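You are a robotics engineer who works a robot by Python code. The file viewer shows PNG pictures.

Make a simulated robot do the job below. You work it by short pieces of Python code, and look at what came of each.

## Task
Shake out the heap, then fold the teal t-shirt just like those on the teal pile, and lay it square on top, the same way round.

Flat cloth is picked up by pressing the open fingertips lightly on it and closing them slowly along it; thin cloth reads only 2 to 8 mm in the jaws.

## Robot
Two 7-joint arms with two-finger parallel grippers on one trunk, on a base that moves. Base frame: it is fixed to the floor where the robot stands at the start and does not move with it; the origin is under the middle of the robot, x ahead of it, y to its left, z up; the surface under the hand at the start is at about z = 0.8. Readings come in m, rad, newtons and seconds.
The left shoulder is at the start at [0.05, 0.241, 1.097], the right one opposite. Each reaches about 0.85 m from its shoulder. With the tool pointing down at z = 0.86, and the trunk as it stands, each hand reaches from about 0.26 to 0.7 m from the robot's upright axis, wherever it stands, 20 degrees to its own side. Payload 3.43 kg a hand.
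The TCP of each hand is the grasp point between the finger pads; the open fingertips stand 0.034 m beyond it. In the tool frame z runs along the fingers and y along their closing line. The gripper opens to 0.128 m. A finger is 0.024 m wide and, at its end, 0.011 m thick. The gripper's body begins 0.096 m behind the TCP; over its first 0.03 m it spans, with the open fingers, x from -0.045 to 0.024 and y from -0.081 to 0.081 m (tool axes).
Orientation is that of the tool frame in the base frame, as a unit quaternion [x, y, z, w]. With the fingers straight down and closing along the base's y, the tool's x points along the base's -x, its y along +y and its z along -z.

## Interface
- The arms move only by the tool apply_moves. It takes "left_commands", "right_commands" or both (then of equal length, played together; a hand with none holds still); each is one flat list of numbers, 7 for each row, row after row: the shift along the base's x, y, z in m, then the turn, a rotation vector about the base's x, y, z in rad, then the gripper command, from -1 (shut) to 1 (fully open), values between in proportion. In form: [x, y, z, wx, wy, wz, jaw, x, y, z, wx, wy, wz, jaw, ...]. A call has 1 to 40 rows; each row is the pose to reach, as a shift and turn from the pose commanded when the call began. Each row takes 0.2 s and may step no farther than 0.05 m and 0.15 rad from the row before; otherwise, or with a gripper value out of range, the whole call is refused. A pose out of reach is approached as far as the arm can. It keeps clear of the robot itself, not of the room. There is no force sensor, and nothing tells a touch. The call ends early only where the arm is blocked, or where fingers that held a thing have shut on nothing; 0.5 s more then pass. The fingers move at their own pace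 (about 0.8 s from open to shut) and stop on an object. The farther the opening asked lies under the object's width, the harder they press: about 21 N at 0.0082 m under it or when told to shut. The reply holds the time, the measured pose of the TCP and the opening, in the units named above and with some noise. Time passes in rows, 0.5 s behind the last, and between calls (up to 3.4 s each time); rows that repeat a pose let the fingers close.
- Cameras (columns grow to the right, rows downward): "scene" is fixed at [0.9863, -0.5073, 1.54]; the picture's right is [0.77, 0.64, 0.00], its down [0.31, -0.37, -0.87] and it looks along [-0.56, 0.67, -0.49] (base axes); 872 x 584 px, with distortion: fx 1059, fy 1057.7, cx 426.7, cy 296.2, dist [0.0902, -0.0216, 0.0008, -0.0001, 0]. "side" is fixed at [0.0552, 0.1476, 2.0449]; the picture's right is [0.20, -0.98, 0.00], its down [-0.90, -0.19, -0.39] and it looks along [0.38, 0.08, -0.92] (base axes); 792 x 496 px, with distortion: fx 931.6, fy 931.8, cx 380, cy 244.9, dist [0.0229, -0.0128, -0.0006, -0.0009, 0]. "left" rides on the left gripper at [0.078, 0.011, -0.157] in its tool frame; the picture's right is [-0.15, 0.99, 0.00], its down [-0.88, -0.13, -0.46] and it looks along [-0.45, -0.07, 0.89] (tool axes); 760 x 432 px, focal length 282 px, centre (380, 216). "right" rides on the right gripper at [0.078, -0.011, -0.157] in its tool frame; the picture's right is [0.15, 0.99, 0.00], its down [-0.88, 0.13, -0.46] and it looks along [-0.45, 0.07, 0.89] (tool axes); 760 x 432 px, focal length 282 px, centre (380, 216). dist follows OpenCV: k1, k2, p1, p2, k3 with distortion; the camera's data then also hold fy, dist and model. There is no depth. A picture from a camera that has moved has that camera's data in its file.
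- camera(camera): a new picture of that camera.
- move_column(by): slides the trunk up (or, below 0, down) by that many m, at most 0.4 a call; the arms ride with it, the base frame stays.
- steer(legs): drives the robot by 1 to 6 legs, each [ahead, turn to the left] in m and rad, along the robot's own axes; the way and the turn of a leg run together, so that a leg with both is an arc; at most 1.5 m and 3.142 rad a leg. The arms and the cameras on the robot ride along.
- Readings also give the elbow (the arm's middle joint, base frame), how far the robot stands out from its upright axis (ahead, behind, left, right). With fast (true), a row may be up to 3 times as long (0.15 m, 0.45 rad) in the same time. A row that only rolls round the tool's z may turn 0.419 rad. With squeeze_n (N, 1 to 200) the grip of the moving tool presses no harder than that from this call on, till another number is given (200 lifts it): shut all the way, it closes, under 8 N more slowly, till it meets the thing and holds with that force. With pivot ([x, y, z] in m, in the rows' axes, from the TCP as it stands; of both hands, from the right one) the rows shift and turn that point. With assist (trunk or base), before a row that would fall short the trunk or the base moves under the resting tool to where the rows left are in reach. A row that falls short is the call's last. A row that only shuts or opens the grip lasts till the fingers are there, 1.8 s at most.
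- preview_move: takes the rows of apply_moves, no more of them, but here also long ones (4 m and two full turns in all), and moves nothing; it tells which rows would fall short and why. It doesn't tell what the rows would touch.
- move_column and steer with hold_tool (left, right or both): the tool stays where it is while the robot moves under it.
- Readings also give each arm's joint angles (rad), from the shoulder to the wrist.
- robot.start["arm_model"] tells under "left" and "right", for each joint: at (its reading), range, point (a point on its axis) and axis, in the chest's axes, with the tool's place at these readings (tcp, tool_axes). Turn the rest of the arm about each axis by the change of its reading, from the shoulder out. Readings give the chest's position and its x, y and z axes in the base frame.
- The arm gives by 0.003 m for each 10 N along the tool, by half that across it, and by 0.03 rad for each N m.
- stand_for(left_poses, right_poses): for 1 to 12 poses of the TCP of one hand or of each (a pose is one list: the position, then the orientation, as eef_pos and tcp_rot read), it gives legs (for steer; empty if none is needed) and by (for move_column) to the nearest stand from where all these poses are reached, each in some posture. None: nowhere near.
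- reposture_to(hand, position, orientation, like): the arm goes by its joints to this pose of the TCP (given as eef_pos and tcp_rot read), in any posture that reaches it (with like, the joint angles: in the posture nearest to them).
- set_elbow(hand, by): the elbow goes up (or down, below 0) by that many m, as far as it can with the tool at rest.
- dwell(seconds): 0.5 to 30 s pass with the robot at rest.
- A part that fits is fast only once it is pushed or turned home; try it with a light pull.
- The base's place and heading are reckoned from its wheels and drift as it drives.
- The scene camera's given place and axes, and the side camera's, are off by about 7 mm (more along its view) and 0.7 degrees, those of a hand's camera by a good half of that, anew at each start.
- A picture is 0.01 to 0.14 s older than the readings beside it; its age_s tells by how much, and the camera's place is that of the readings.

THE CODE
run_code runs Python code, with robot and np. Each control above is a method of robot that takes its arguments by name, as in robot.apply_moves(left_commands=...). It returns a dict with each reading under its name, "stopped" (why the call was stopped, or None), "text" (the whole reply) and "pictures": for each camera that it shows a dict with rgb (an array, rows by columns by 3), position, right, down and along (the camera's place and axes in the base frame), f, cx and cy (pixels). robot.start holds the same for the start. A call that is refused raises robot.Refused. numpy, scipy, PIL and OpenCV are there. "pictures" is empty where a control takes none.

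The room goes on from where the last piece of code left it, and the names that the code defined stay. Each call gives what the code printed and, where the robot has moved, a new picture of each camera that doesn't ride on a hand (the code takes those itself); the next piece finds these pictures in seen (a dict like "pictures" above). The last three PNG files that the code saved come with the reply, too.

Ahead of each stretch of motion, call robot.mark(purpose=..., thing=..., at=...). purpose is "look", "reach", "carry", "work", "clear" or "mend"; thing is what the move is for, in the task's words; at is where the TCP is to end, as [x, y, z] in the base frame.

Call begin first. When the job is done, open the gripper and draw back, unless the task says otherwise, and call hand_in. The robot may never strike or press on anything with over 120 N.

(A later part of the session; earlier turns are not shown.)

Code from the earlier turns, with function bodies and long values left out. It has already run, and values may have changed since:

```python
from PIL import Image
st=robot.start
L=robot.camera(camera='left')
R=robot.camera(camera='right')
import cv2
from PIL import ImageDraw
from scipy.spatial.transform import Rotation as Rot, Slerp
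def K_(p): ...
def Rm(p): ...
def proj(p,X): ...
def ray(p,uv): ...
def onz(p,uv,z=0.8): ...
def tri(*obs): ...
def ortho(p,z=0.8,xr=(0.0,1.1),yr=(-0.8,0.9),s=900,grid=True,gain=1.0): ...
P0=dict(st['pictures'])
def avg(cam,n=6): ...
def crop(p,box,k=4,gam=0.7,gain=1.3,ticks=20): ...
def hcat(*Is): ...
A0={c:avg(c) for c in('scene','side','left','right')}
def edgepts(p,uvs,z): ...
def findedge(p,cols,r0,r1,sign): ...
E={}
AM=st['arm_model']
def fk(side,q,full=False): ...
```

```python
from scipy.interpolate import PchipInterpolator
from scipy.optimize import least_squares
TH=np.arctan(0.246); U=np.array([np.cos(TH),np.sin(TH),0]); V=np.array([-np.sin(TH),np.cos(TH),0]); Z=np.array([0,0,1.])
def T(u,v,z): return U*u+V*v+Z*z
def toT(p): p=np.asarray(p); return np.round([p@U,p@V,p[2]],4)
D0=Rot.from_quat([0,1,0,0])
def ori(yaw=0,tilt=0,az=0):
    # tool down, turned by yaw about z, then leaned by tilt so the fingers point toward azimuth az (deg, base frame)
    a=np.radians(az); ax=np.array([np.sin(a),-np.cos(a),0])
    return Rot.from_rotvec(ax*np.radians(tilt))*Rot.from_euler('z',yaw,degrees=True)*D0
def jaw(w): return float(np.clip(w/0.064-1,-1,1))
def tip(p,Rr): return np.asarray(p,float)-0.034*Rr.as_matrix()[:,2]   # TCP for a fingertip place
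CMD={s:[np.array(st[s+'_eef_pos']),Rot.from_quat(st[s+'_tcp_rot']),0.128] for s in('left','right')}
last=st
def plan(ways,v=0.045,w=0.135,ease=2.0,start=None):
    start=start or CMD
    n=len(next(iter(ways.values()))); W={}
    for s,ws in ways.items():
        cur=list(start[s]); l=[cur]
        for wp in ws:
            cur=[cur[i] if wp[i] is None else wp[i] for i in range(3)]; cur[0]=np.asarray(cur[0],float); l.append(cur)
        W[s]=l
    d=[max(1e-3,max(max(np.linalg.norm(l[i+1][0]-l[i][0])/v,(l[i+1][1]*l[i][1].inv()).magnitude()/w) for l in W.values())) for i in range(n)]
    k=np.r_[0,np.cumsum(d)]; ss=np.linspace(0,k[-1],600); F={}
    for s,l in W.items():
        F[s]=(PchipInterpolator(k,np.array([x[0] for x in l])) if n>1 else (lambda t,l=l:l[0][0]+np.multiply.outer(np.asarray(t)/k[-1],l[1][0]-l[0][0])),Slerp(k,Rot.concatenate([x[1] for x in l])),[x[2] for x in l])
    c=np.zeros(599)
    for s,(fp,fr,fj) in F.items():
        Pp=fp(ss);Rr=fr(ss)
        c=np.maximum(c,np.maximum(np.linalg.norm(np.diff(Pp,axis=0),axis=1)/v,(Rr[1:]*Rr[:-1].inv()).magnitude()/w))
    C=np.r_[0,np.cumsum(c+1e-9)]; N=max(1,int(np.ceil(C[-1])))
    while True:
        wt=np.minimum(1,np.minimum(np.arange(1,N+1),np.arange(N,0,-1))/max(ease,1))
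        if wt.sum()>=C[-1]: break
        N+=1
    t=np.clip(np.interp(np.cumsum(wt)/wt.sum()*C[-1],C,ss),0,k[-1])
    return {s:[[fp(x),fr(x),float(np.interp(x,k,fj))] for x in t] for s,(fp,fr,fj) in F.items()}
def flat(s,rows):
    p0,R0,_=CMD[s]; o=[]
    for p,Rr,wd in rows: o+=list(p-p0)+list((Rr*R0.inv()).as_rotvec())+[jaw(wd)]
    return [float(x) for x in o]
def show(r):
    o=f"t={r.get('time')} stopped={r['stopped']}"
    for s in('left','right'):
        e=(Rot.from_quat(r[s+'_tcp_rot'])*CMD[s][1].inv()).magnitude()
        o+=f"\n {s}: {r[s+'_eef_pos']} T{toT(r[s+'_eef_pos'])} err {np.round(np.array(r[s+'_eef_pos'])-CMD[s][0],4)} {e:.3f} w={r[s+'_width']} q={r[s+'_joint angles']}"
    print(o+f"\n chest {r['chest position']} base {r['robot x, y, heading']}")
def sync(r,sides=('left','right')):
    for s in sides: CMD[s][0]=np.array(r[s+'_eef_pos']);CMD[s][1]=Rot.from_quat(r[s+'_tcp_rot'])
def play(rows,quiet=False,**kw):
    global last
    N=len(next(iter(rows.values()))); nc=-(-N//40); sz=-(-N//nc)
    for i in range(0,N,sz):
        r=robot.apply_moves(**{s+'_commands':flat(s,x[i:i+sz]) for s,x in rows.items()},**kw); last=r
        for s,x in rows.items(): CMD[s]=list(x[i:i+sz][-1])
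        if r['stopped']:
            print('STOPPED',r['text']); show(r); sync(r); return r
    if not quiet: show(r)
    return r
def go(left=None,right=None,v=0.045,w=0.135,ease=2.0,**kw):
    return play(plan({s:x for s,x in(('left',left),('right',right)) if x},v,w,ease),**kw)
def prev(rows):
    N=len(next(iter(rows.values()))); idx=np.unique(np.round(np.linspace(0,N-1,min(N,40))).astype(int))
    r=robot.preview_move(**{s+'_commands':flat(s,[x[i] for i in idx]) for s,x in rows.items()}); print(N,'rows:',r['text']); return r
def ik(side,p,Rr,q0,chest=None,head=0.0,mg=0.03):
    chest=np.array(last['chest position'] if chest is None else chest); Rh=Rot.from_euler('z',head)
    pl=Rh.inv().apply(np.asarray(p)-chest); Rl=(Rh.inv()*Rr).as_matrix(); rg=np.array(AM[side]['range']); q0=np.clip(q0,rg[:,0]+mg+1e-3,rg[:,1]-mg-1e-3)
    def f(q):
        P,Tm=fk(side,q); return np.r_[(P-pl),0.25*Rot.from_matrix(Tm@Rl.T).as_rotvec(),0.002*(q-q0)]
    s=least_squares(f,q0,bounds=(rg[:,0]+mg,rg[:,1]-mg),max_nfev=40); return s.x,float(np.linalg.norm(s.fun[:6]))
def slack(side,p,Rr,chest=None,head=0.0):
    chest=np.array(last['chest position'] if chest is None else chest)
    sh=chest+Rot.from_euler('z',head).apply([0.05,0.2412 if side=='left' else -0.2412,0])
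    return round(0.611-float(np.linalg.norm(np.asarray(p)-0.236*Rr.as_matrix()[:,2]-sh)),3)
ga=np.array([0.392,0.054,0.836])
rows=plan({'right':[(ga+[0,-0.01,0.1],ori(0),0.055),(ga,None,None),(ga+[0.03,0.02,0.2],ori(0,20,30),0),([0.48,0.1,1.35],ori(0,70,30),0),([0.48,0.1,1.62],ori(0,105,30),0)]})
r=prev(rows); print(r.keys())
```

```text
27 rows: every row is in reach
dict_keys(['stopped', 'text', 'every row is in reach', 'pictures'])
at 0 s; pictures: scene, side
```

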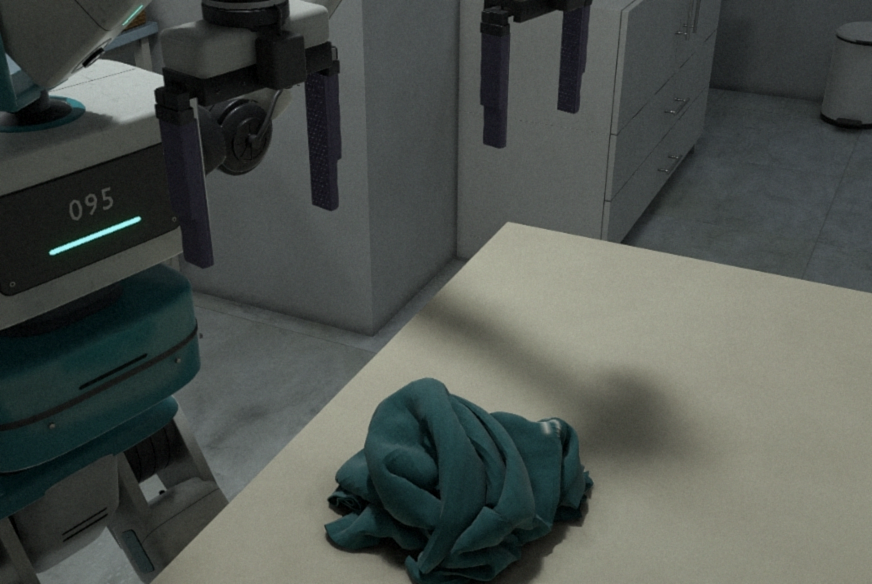

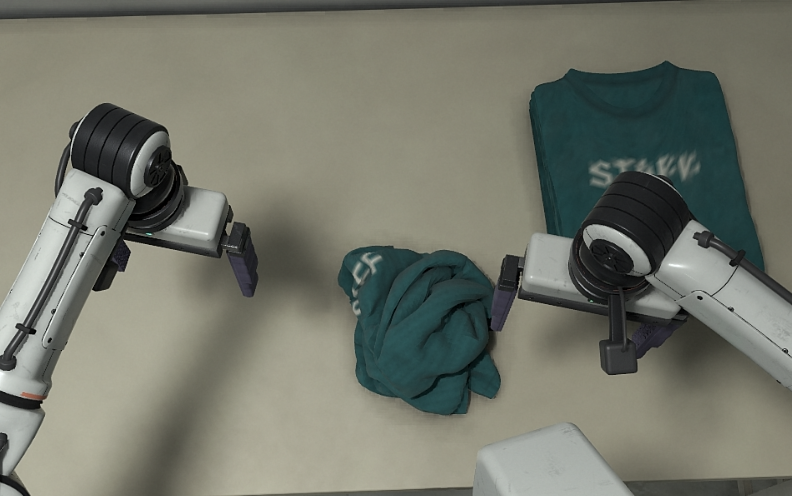

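```python
Ra=ori(0,15,90)
robot.mark(purpose='reach',thing='free corner of the t-shirt in the heap',at=[0.392,0.046,0.84])
go(right=[([0.392,0.022,0.925],Ra,0.055)])
H={}
def snap(tag,cams=('scene','side','left','right'),n=4):
    H[tag]={c:avg(c,n) for c in cams}; return H[tag]
def full(p,k=2,**kw):
    h,w=p['rgb'].shape[:2]; kw.setdefault('ticks',40); return crop(p,(0,0,w,h),k,**kw)
A=snap('pre1')
full(A['right'],gain=1.1,gam=0.8).save('a.png')
crop(A['side'],(500,40,792,340),3).save('b.png')
```

```text
t=2.0 stopped=None
 left: [0.3634, 0.4164, 1.1563] T[0.4523 0.3175 1.1563] err [0.0001 0.     0.0001] 0.000 w=0.1281 q=[-0.052, 2.299, 0.372, 1.543, 2.316, -1.815, 0.23]
 right: [0.3917, 0.0223, 0.9248] T[ 0.3857 -0.0719  0.9248] err [-0.0003  0.0003 -0.0002] 0.004 w=0.0555 q=[2.173, 0.265, -2.056, 1.841, 2.169, -0.922, 1.281]
 chest [-0.0, 0.0, 1.0963] base [-0.0009, -0.0011, -0.001]
at 2 s; pictures: scene, side, a.png, b.png
```

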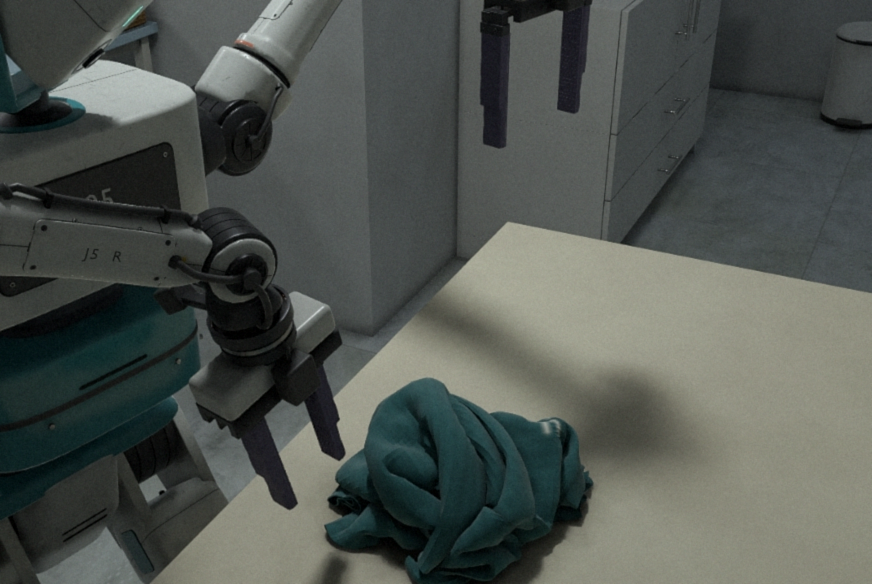

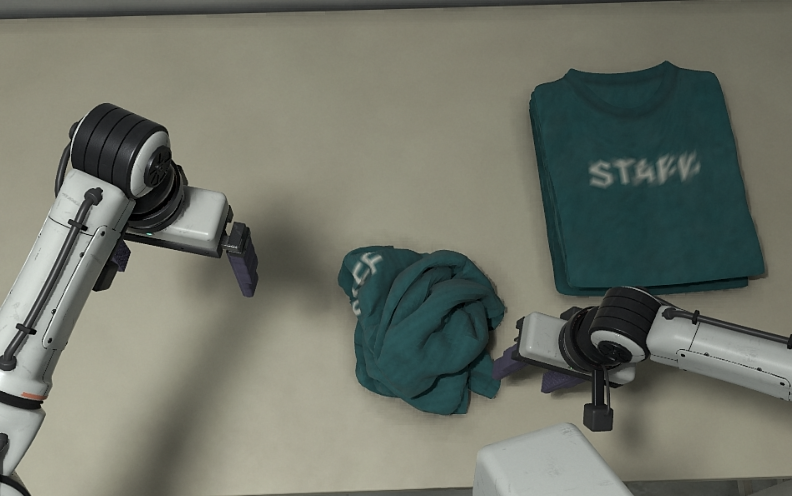

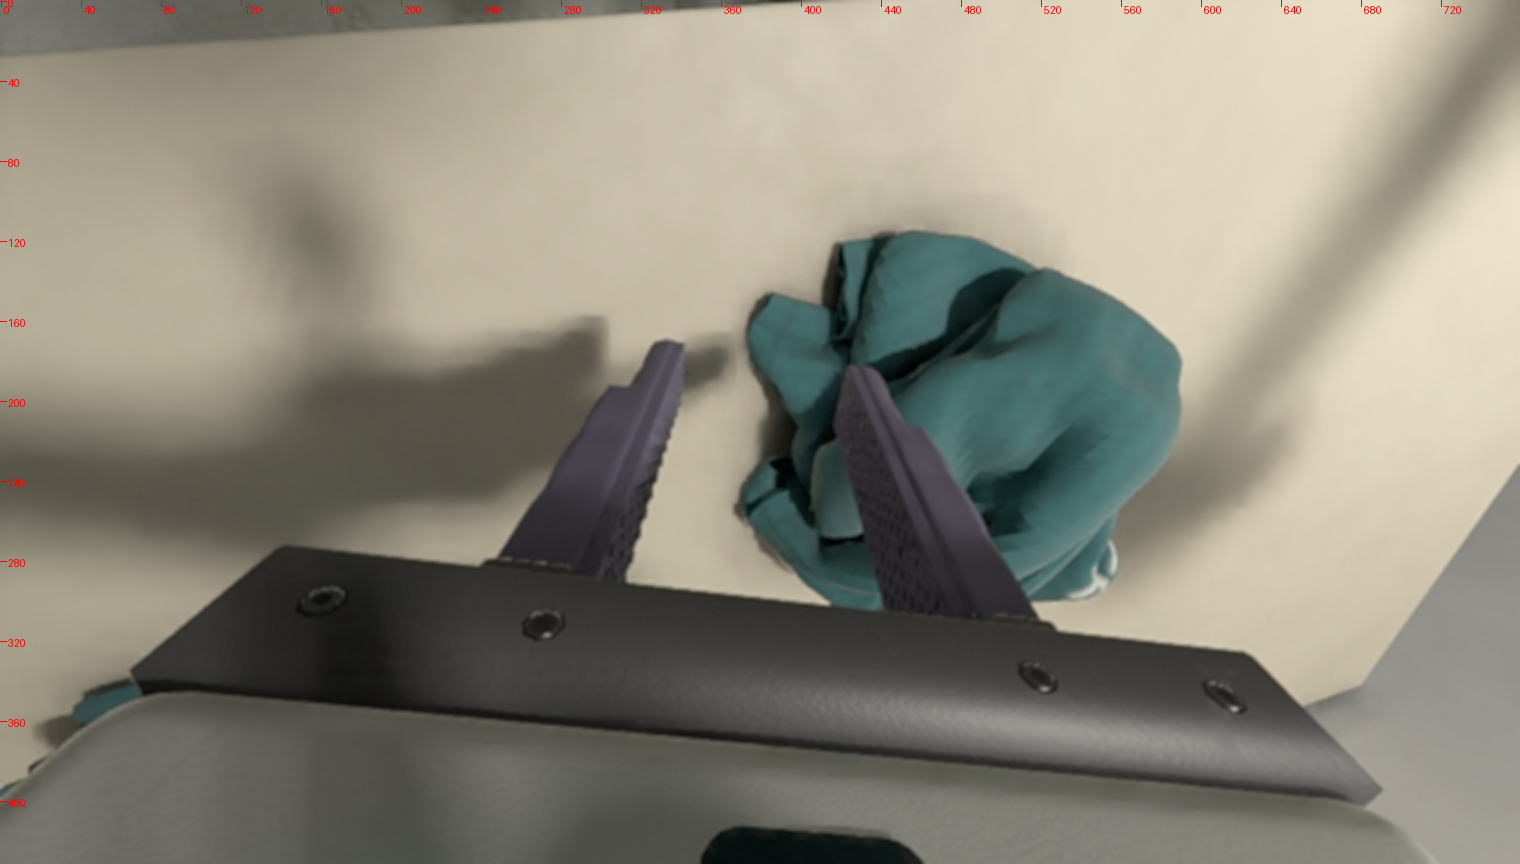

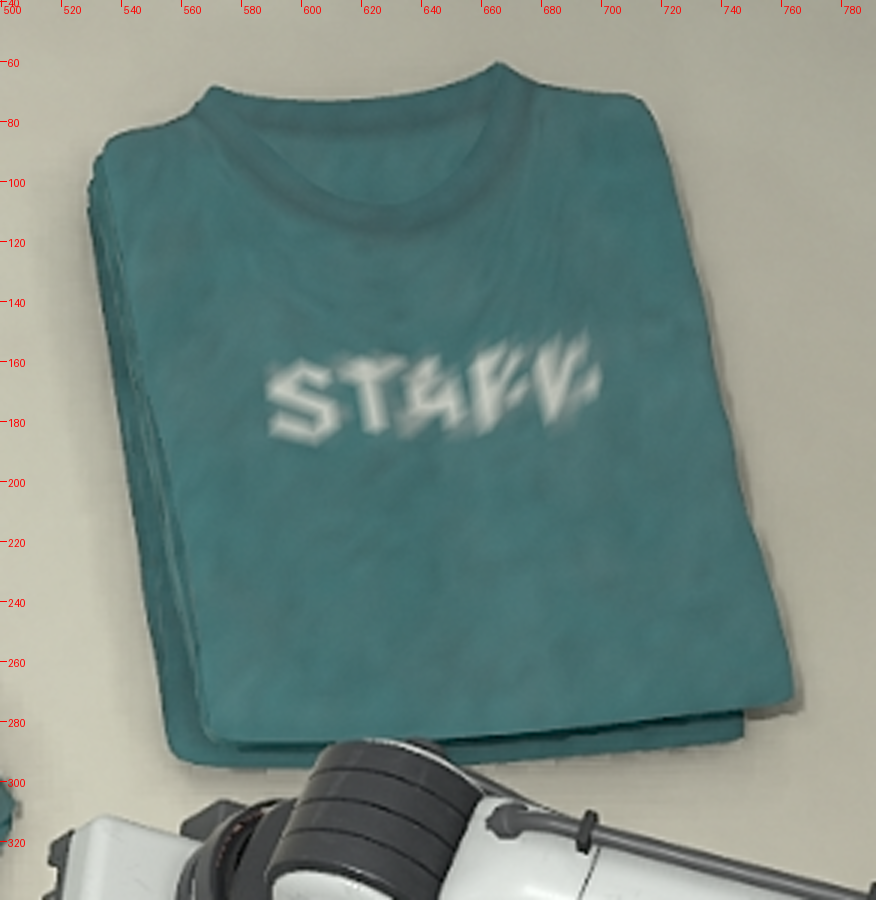

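```python
print(tri((A['right'],(385,145.5)),(A0['right'],(401,128)),(A0['left'],(184,160))))
def marks(I,p,box,k,pts,col='red',poly=False):
    d=ImageDraw.Draw(I); uv=(proj(p,np.array(pts))-box[:2]+.5)*k
    if poly: d.line([tuple(x) for x in uv]+[tuple(uv[0])],fill=col)
    else:
        for x,y in uv: d.ellipse([x-3,y-3,x+3,y+3],outline=col)
    return I
def pads(p,Rr,wd):
    M=Rr.as_matrix(); return [[np.asarray(p)+M@np.array([a,s*(wd/2+b),0.034]) for a,b in((-.012,0),(.012,0),(.012,.011),(-.012,.011))] for s in(-1,1)]
def padview(p,box,k,poses,**kw):
    I=crop(p,box,k,**kw)
    for ps in poses:
        for q in pads(*ps): marks(I,p,np.array(box),k,q,poly=True)
    return I
g=tip([0.391,0.055,0.811],Ra); print(g,np.round(pads(g,Ra,0.055),4)[:,:,2])
hcat(padview(A['right'],(310,100,470,240),6,[(g,Ra,0.055),CMD['right']],gain=1.1),padview(A['side'],(430,330,540,430),6,[(g,Ra,0.055),CMD['right']])).save('a.png')
for nm,s_,l_ in(('pile near right top',(763,272),(76,298)),('pile near left top',(569,285),(173,255)),('near left bottom',(558,292),(189,244)),('near right bottom',(747,286),(94,282))):
    X,e=tri((A['side'],s_),(A0['left'],l_)); print(nm,toT(X),e)
```

```text
(array([0.37697057, 0.05537148, 0.81246225]), [1.4, 1.1, 0.4])
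[0.391      0.04620015 0.84384148] [[0.8039 0.8039 0.801  0.801 ]
 [0.8181 0.8181 0.821  0.821 ]]
pile near right top [ 0.5303 -0.4067  0.8628] [1.6, 1.1]
pile near left top [ 0.52   -0.1415  0.8636] [1.0, 0.7]
near left bottom [ 0.5231 -0.1336  0.8262] [0.5, 0.3]
near right bottom [ 0.5248 -0.3987  0.8224] [1.2, 0.8]
at 2 s; pictures: a.png
```

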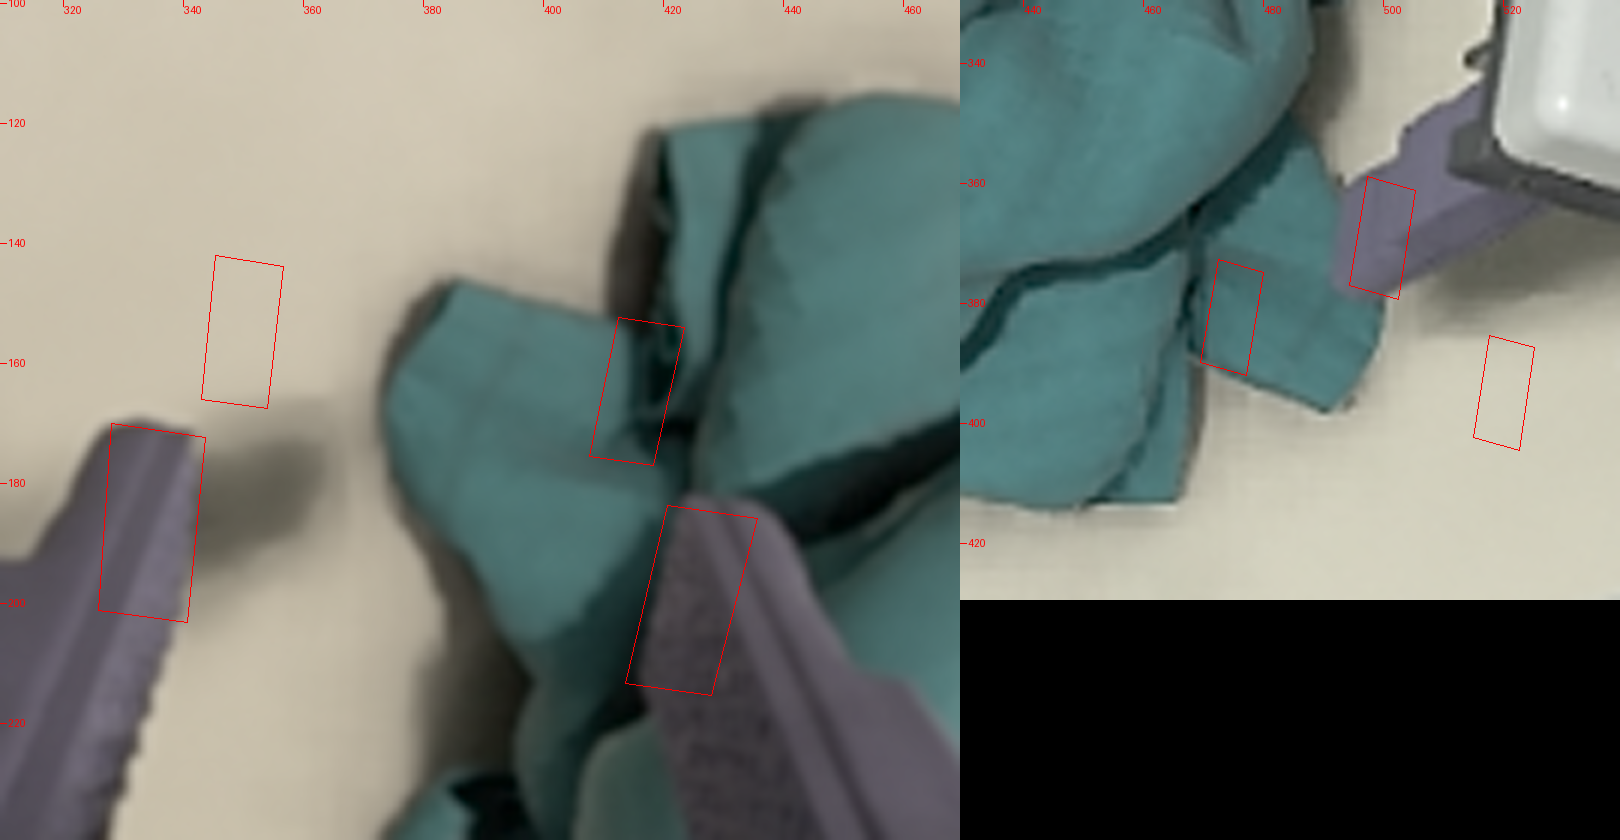

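```python
Ra=ori(-8,8,82)
g=tip([0.393,0.057,0.804],Ra)
robot.mark(purpose='reach',thing='free corner of the t-shirt in the heap',at=[float(x) for x in g])
go(right=[(g+[0,-0.007,0.035],Ra,0.046),(g,None,0.046)],v=0.03)
def closing(targets,n=6,dz=0.0):
    rows={}
    for s,wd in targets.items():
        p,Rr,w0=CMD[s]; d=dz[s] if isinstance(dz,dict) else dz
        d=np.array([0,0,d]) if np.isscalar(d) else np.asarray(d)
        rows[s]=[[p+d*(i+1)/n,Rr,w0+(wd-w0)*(i+1)/n] for i in range(n)]
    return rows
r=play(closing({'right':0.0},5,-0.002))
A=snap('g1')
hcat(crop(A['right'],(300,100,480,260),5,gain=1.1),crop(A['scene'],(250,430,430,584),5)).save('a.png')
```

```text
t=3.4 stopped=None
 left: [0.3629, 0.4162, 1.1566] T[0.4518 0.3175 1.1566] err [-0.0004 -0.0002  0.0004] 0.002 w=0.1281 q=[-0.051, 2.297, 0.372, 1.546, 2.314, -1.812, 0.232]
 right: [0.3921, 0.0514, 0.8385] T[ 0.393  -0.0438  0.8385] err [-0.0002 -0.0009  0.0008] 0.002 w=0.0467 q=[2.072, 0.002, -2.187, 1.723, 2.087, -0.822, 1.529]
 chest [-0.0004, -0.0002, 1.0975] base [-0.0009, -0.0011, -0.001]
t=10.2 stopped=None
 left: [0.3632, 0.4164, 1.1563] T[0.4522 0.3176 1.1563] err [-0.0001  0.      0.0001] 0.000 w=0.1281 q=[-0.052, 2.297, 0.372, 1.546, 2.314, -1.812, 0.232]
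 right: [0.3924, 0.0525, 0.837] T[ 0.3936 -0.0428  0.837 ] err [0.0001 0.0002 0.0013] 0.002 w=0.0087 q=[2.068, -0.003, -2.187, 1.719, 2.084, -0.822, 1.534]
 chest [-0.0001, -0.0, 1.0973] base [-0.0009, -0.0011, -0.001]
at 10 s; pictures: scene, side, a.png
```

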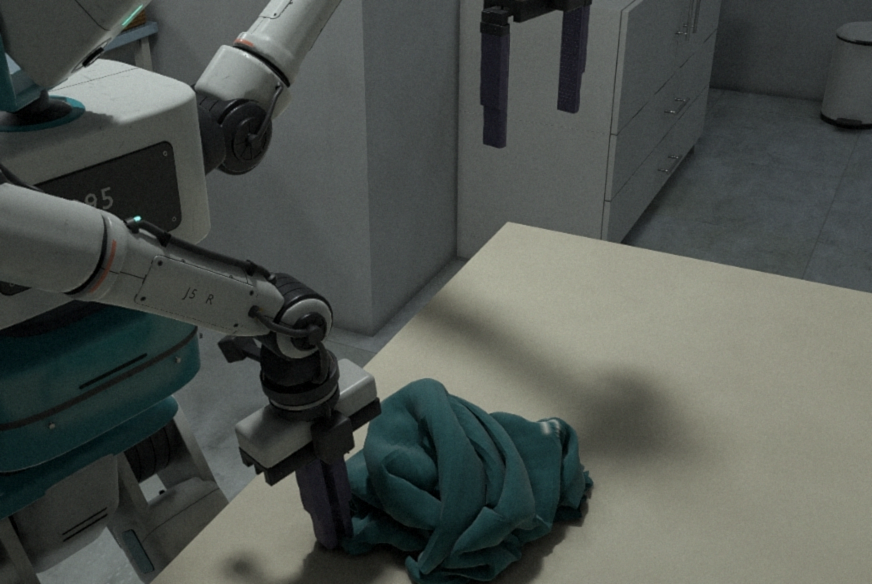

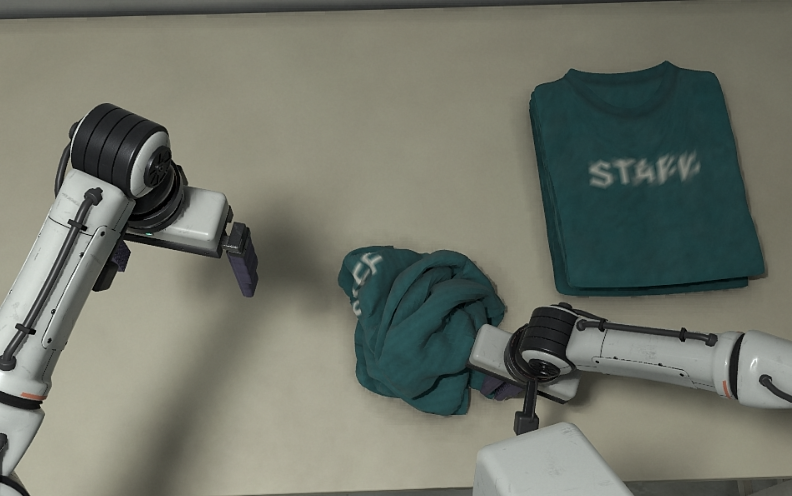

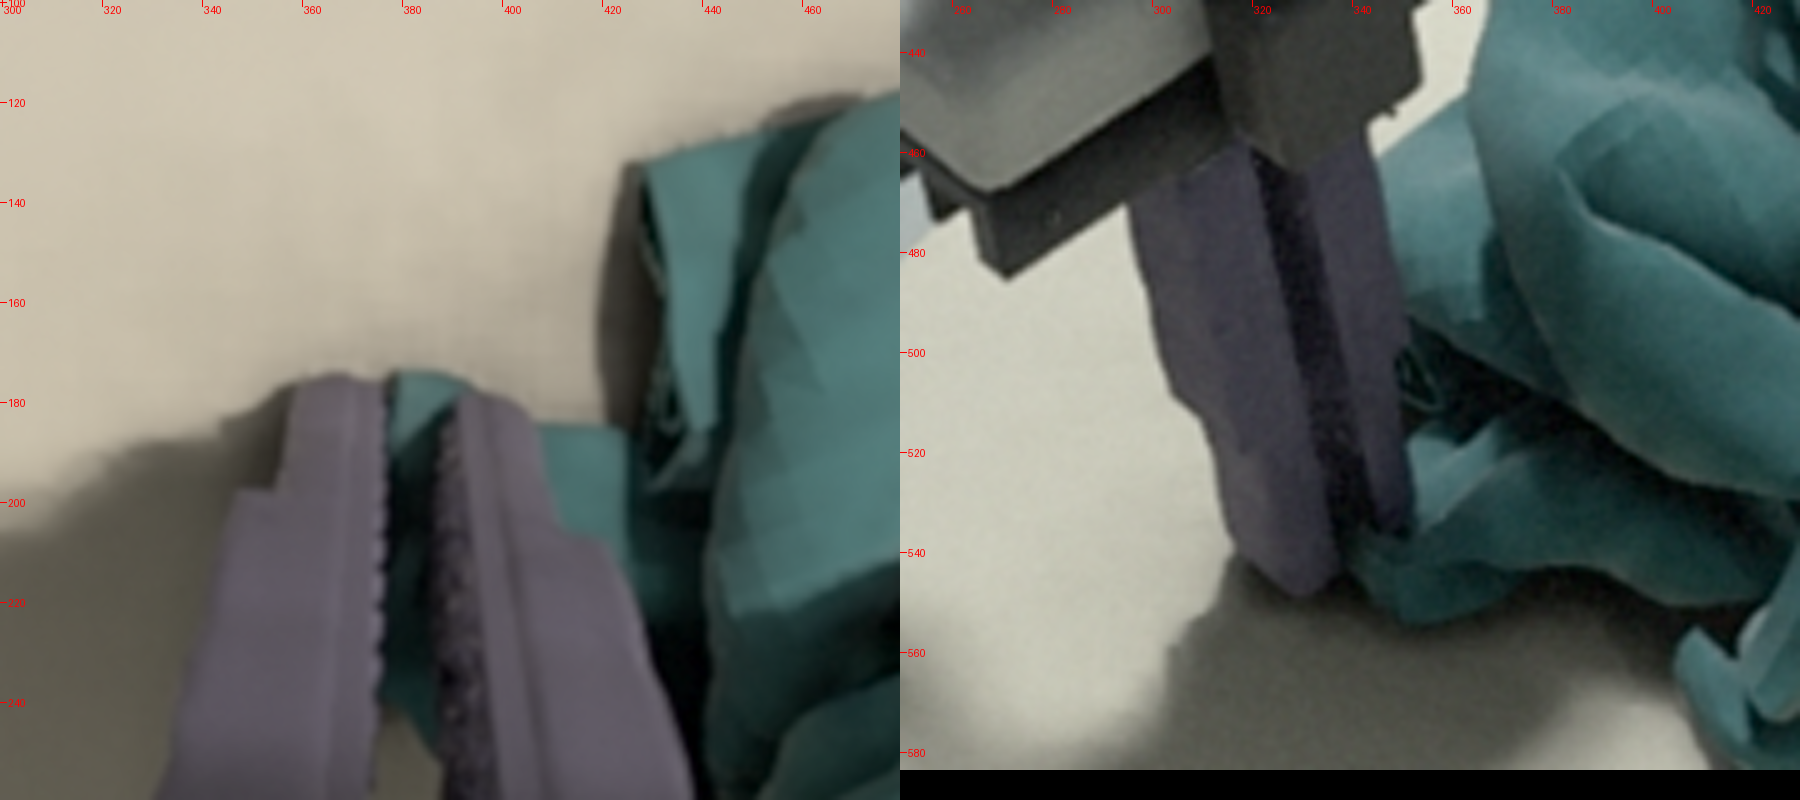

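```python
ways={'right':[([0.41,0.08,1.0],ori(0,15,40),0),([0.46,0.11,1.35],ori(0,65,30),0),([0.47,0.12,1.63],ori(0,105,30),0)]}
rows=plan(ways)
r=prev(rows)
if r.get('every row is in reach') is not None or 'every row is in reach' in r['text']:
    robot.mark(purpose='work',thing='lift the heap to shake it out',at=[0.47,0.12,1.63])
    r=play(rows)
    A=snap('lift1')
    full(A['left'],gain=1.1,gam=0.8).save('a.png')
```

```text
19 rows: every row is in reach
t=14.5 stopped=None
 left: [0.3634, 0.4164, 1.1563] T[0.4523 0.3175 1.1563] err [0.0001 0.     0.0001] 0.002 w=0.1281 q=[-0.051, 2.297, 0.372, 1.546, 2.314, -1.812, 0.232]
 right: [0.4699, 0.1199, 1.6307] T[0.4849 0.0042 1.6307] err [-0.0001 -0.0001  0.0007] 0.003 w=0.0034 q=[2.709, -0.051, -1.587, 0.798, 1.396, -0.714, 1.414]
 chest [0.0001, -0.0, 1.0973] base [-0.0009, -0.0011, -0.001]
at 15 s; pictures: scene, side, a.png
```

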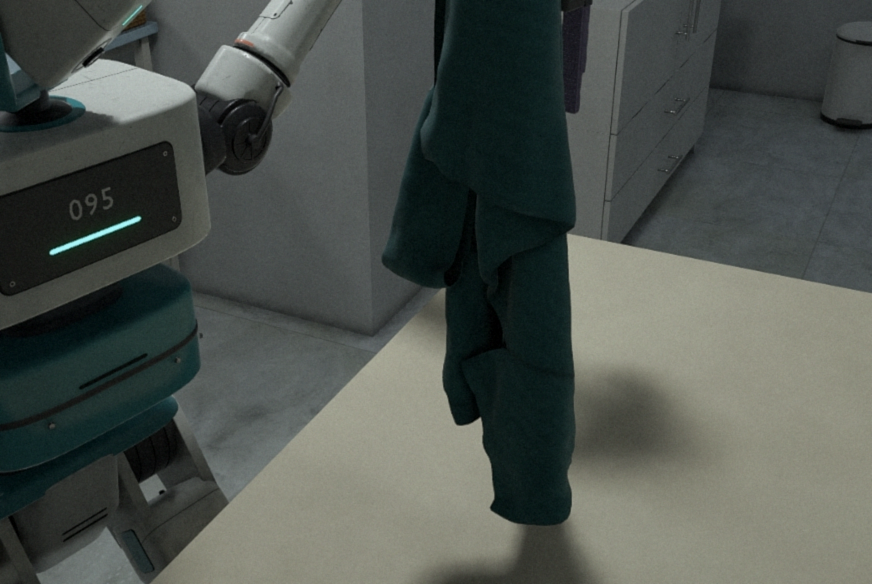

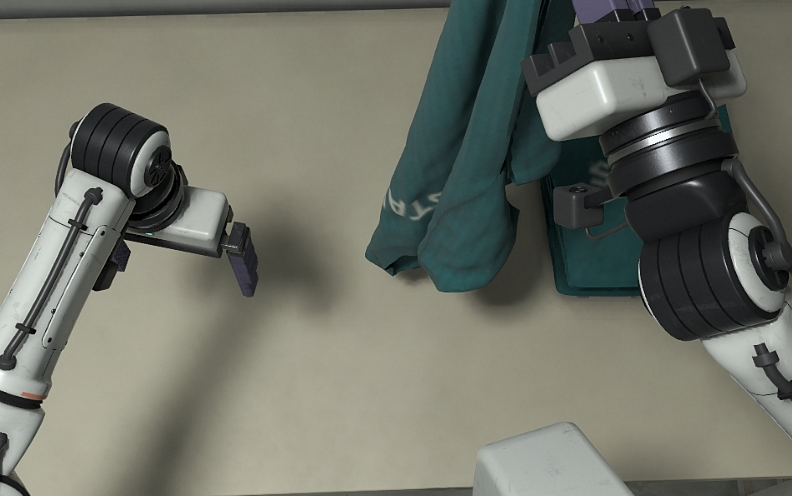

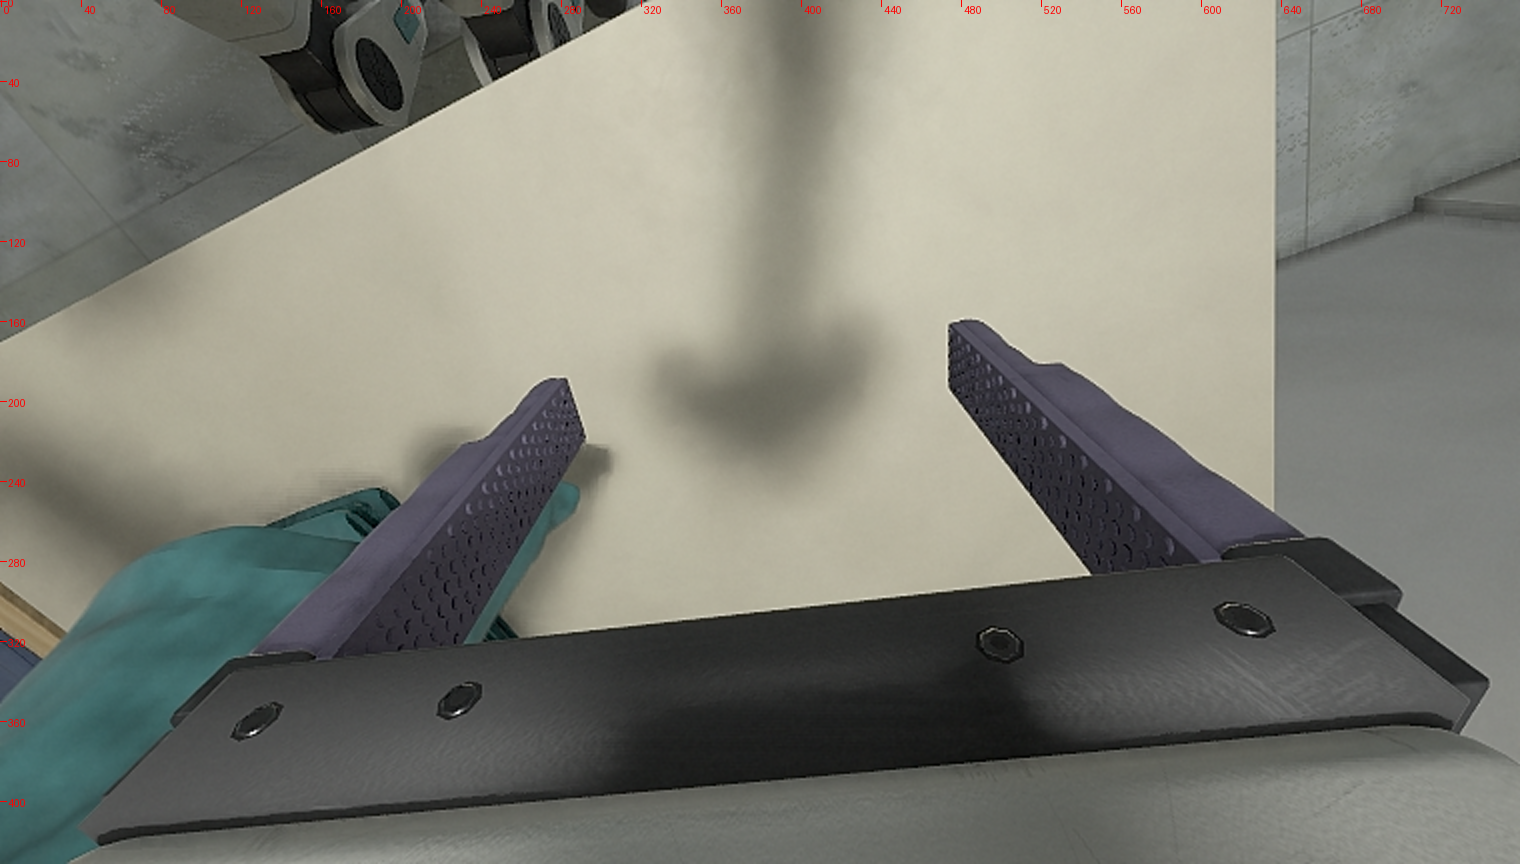

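```python
A=snap('lift1',n=8)
hcat(crop(A['scene'],(360,0,620,540),2,gain=3.0,gam=0.8),crop(A['side'],(350,0,600,310),3,gain=1.8,gam=0.9)).save('a.png')
full(A['right'],gain=1.3,gam=0.7).save('b.png')
```

```text
at 20 s; pictures: a.png, b.png
```

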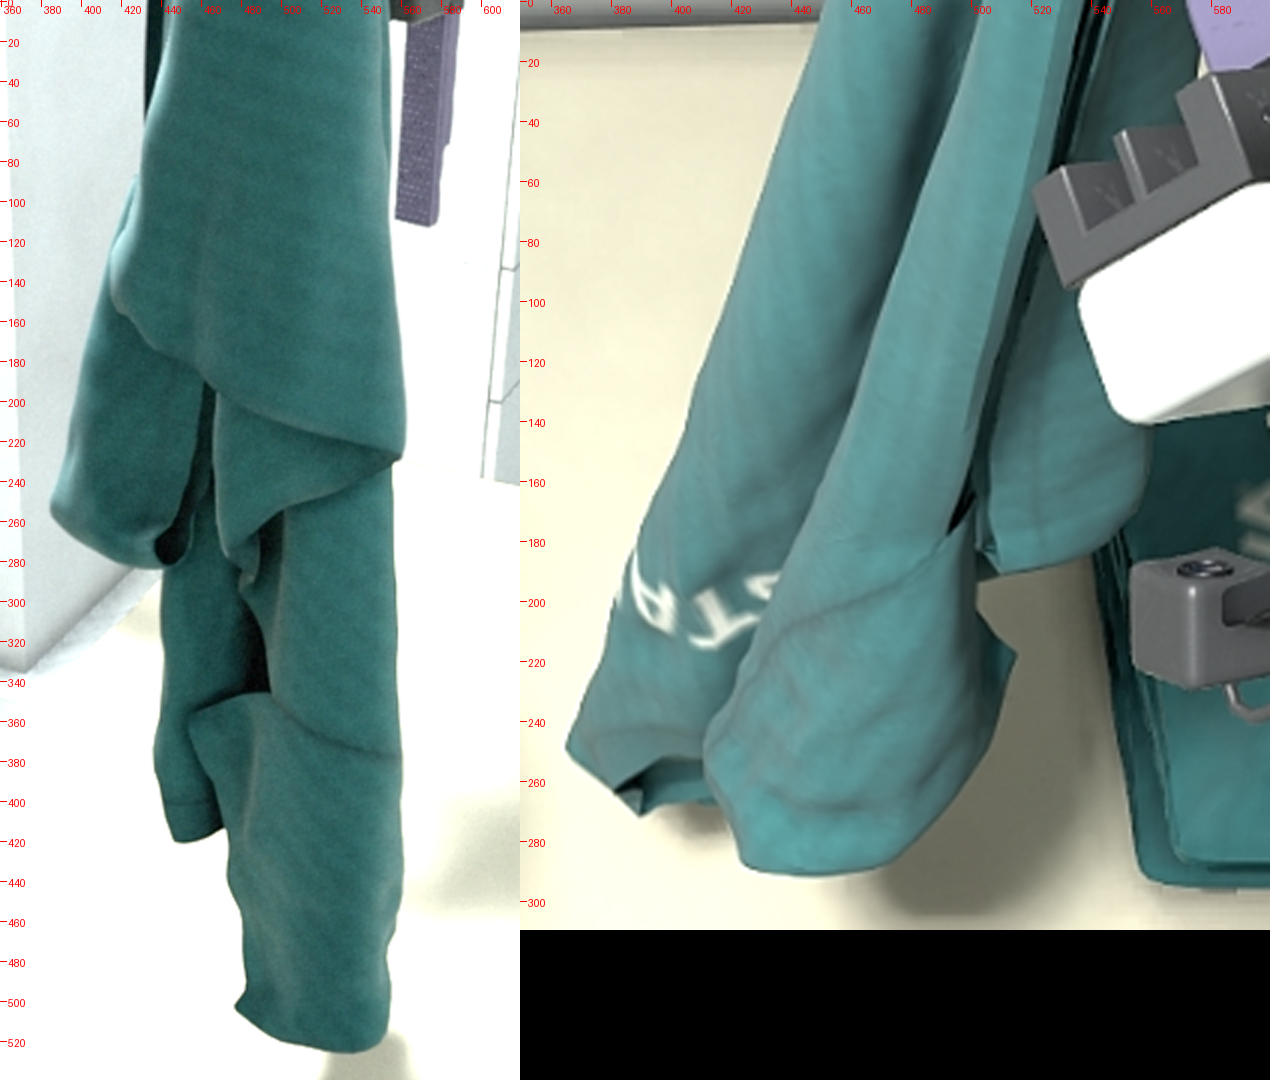

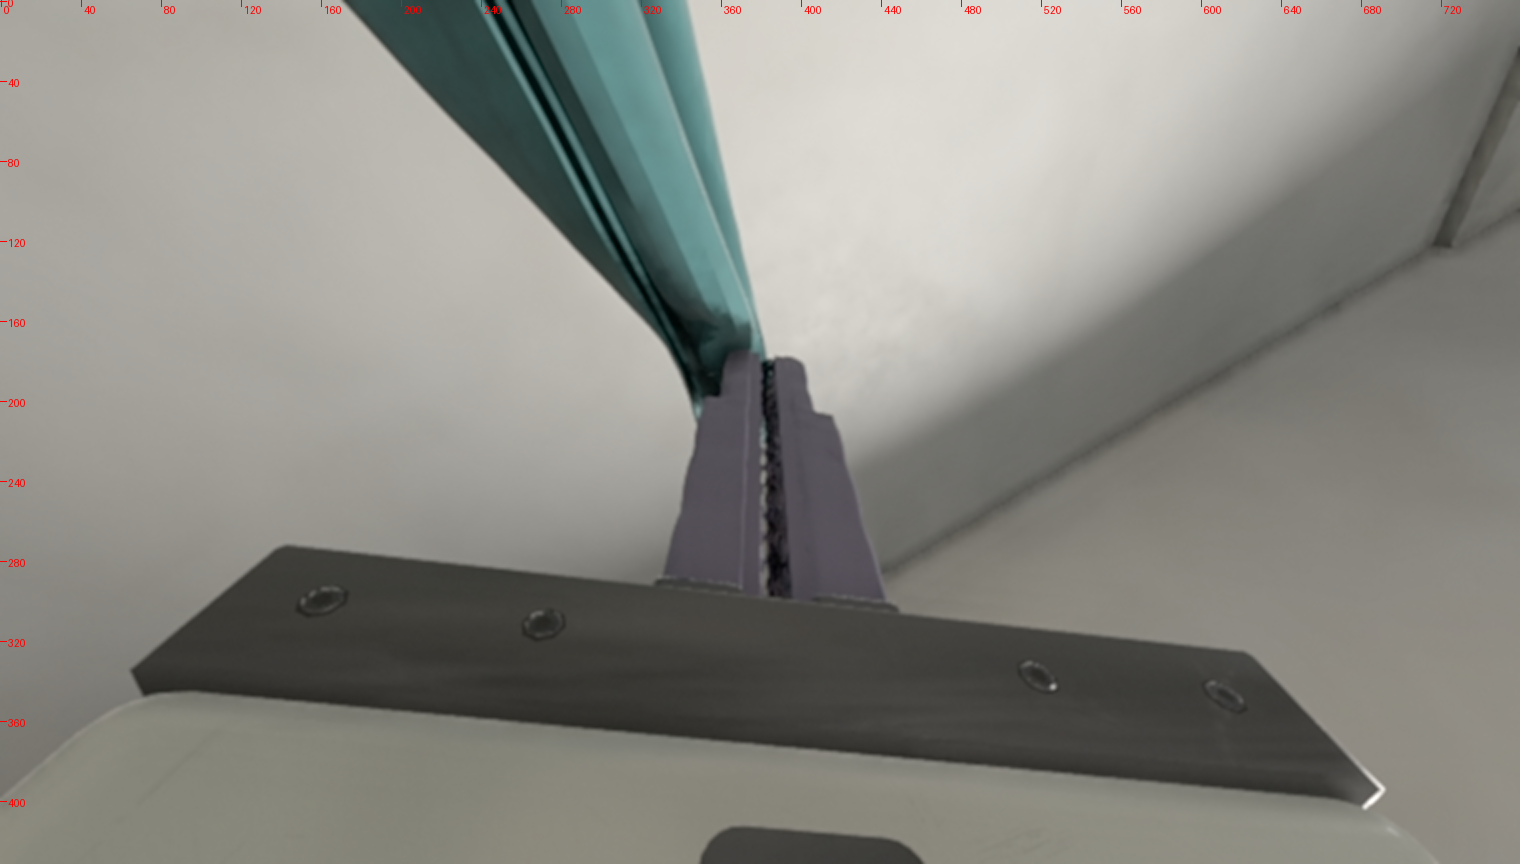

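```python
def ony(p,uv,y=0.):
    d=ray(p,uv); return np.round(p['position']+d*(y-p['position'][1])/d[1],3)
def onx(p,uv,x=0.):
    d=ray(p,uv); return np.round(p['position']+d*(x-p['position'][0])/d[0],3)
S=H['lift1']['scene']
print('chest text',ony(S,(92,207)),'led',ony(S,(95,237)),'hip slot',ony(S,(112,372)),'lower slot',ony(S,(84,520)))
print(last['stands out'])
hcat(crop(S,(0,0,300,584),2,gain=2.0),crop(A0['left'],(110,0,330,90),4,gain=2.0)).save('a.png')
crop(A0['right'],(280,0,500,90),5,gain=2.0).save('b.png')
def epi(I,p,box,k,q,uv,zs,col='yellow'):
    d=ImageDraw.Draw(I); P=np.array([onz(q,uv,z) for z in zs]); w=(proj(p,P)-box[:2]+.5)*k
    d.line([tuple(x) for x in w],fill=col)
    for (x,y),z in zip(w,zs): d.text((x+2,y),f'{z:.2f}',fill=col)
    return I
A=H['lift1']; box=np.array((360,0,620,540))
I=crop(A['scene'],box,2,gain=2.5,gam=0.8)
for uv,c in (((424,287),'yellow'),((470,288),'red'),((514,217),'blue'),((492,178),'magenta'),((507,190),'orange'),((389,271),'green')):
    epi(I,A['scene'],box,2,A['side'],uv,np.arange(0.85,1.31,0.05),c)
I.save('c.png')
```

```text
chest text [0.154 0.    1.123] led [0.15 0.   1.09] hip slot [0.139 0.    0.93 ] lower slot [0.023 0.    0.668]
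[0.51, 0.28, 0.54, 0.29]
at 20 s; pictures: a.png, b.png, c.png
```

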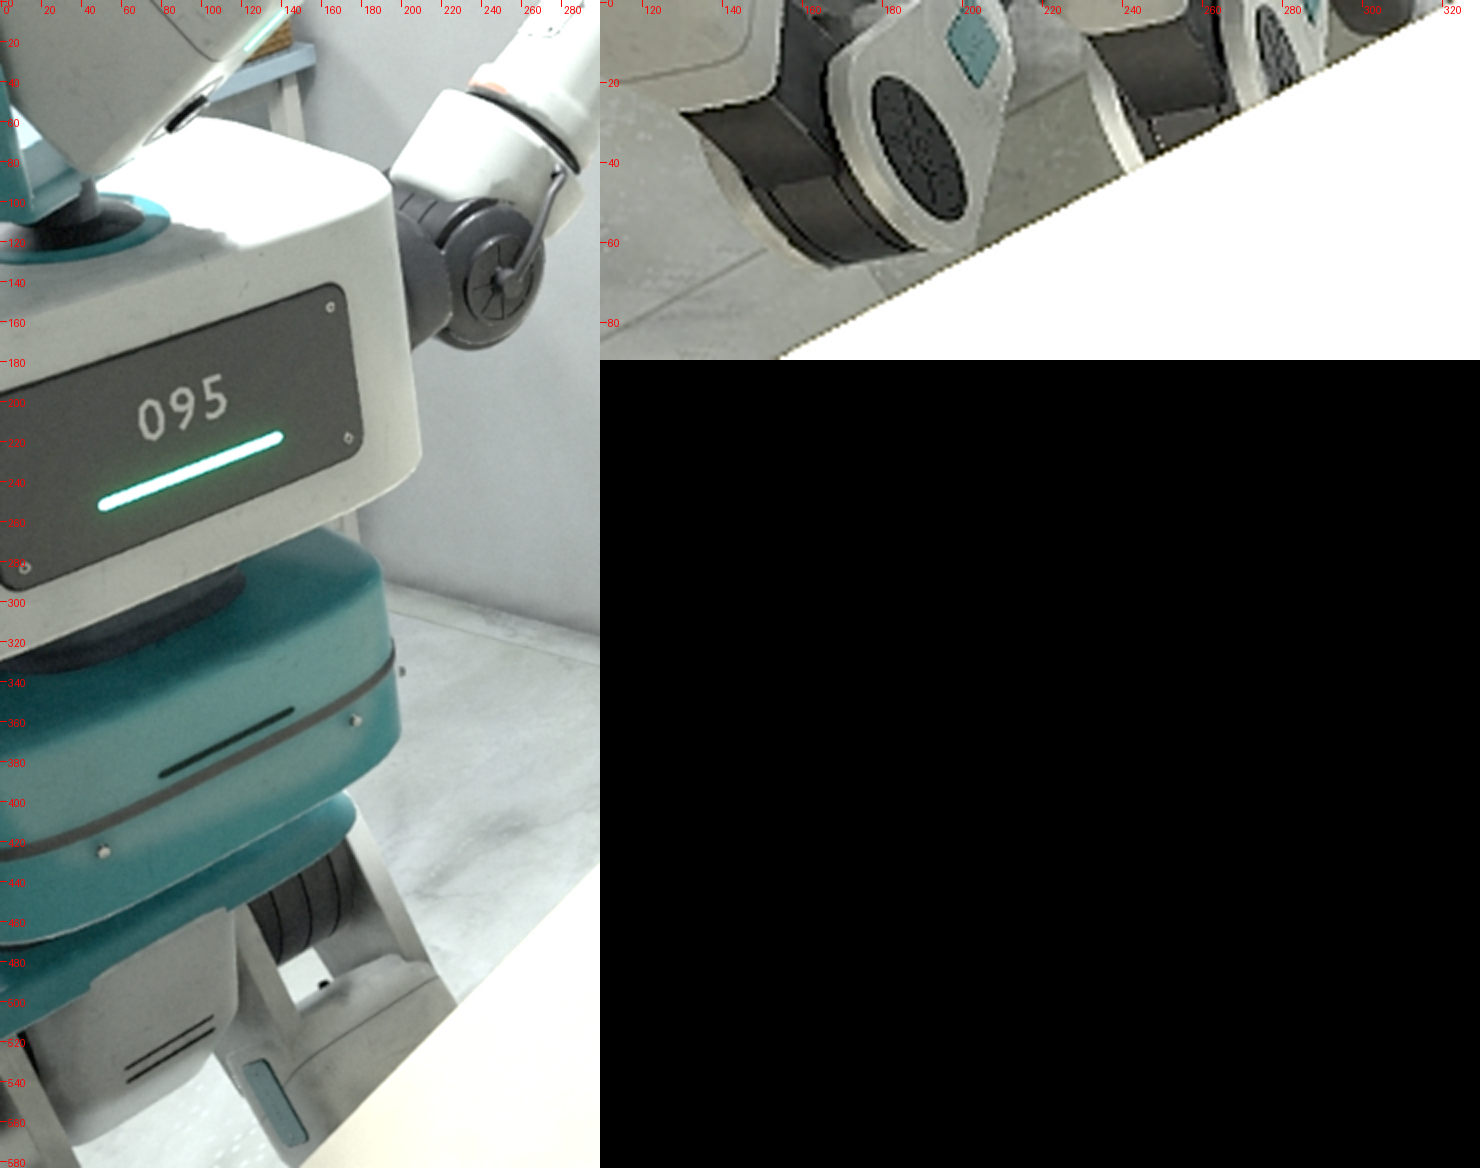

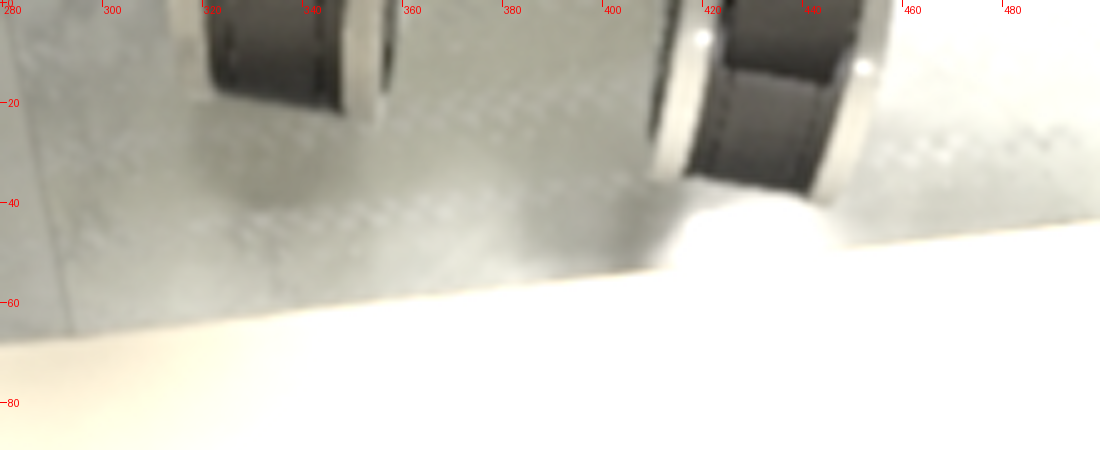

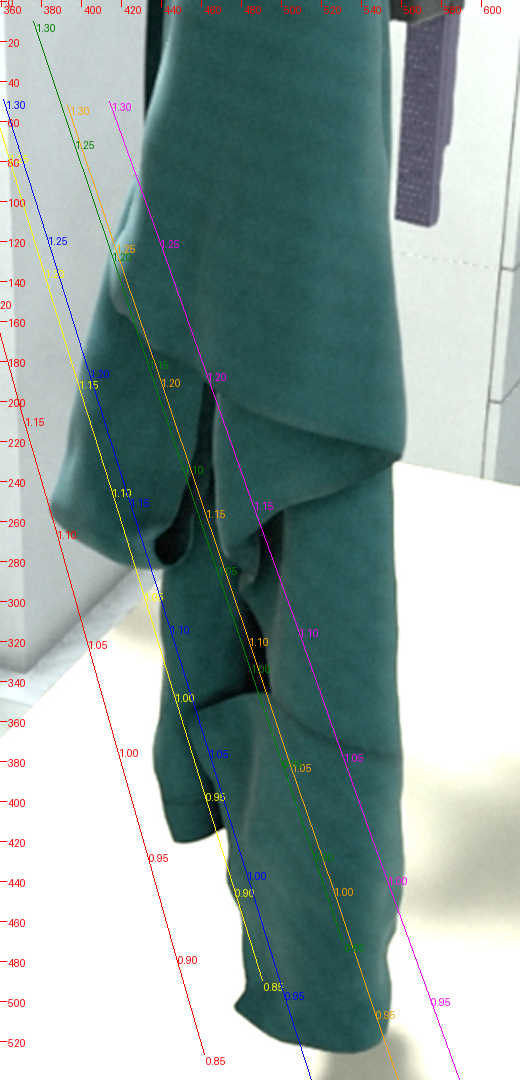

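```python
A=H['lift1']
print(onz(A['side'],(424,287),1.07),onz(A['side'],(470,288),1.11),onz(A['side'],(412,250),1.10),onz(A['side'],(492,178),1.24),onz(A['side'],(389,271),0.97),onz(A['side'],(365,248),1.0))
Rl=ori(-62,88,-62)
tgt=np.array([0.435,0.14,1.085]); pre=tgt-0.15*Rl.as_matrix()[:,2]
print(pre)
rows=plan({'left':[(pre,Rl,0.05)]})
r=prev(rows)
if 'every row is in reach' in r['text']:
    robot.mark(purpose='reach',thing='shoulder of the t-shirt',at=[float(x) for x in tgt])
    play(rows)
    A=snap('pre2',n=6)
    I=Image.fromarray(np.clip(np.asarray(A['left']['rgb']),0,255).astype(np.uint8))
    full(A['left'],gain=1.6,gam=0.8).save('a.png')
```

```text
[0.41801027 0.17262662 1.07      ] [0.41196556 0.12326459 1.11      ] [0.44671134 0.19275891 1.1       ] [0.47836214 0.12461884 1.24      ] [0.46717523 0.22151363 0.97      ] [0.47915088 0.25398833 1.        ]
[0.36462216 0.27236146 1.09023492]
15 rows: every row is in reach
t=23.3 stopped=None
 left: [0.3642, 0.2723, 1.0912] T[0.4187 0.1774 1.0912] err [-0.0004 -0.0001  0.001 ] 0.005 w=0.0502 q=[0.26, 0.456, 0.773, 2.194, 1.948, -1.653, -0.459]
 right: [0.4692, 0.1199, 1.63] T[0.4843 0.0043 1.63  ] err [-0.0008 -0.0001 -0.    ] 0.004 w=0.0034 q=[2.707, -0.049, -1.587, 0.803, 1.395, -0.714, 1.417]
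 chest [-0.0005, -0.0002, 1.0975] base [-0.001, -0.0011, -0.001]
at 24 s; pictures: scene, side, a.png
```

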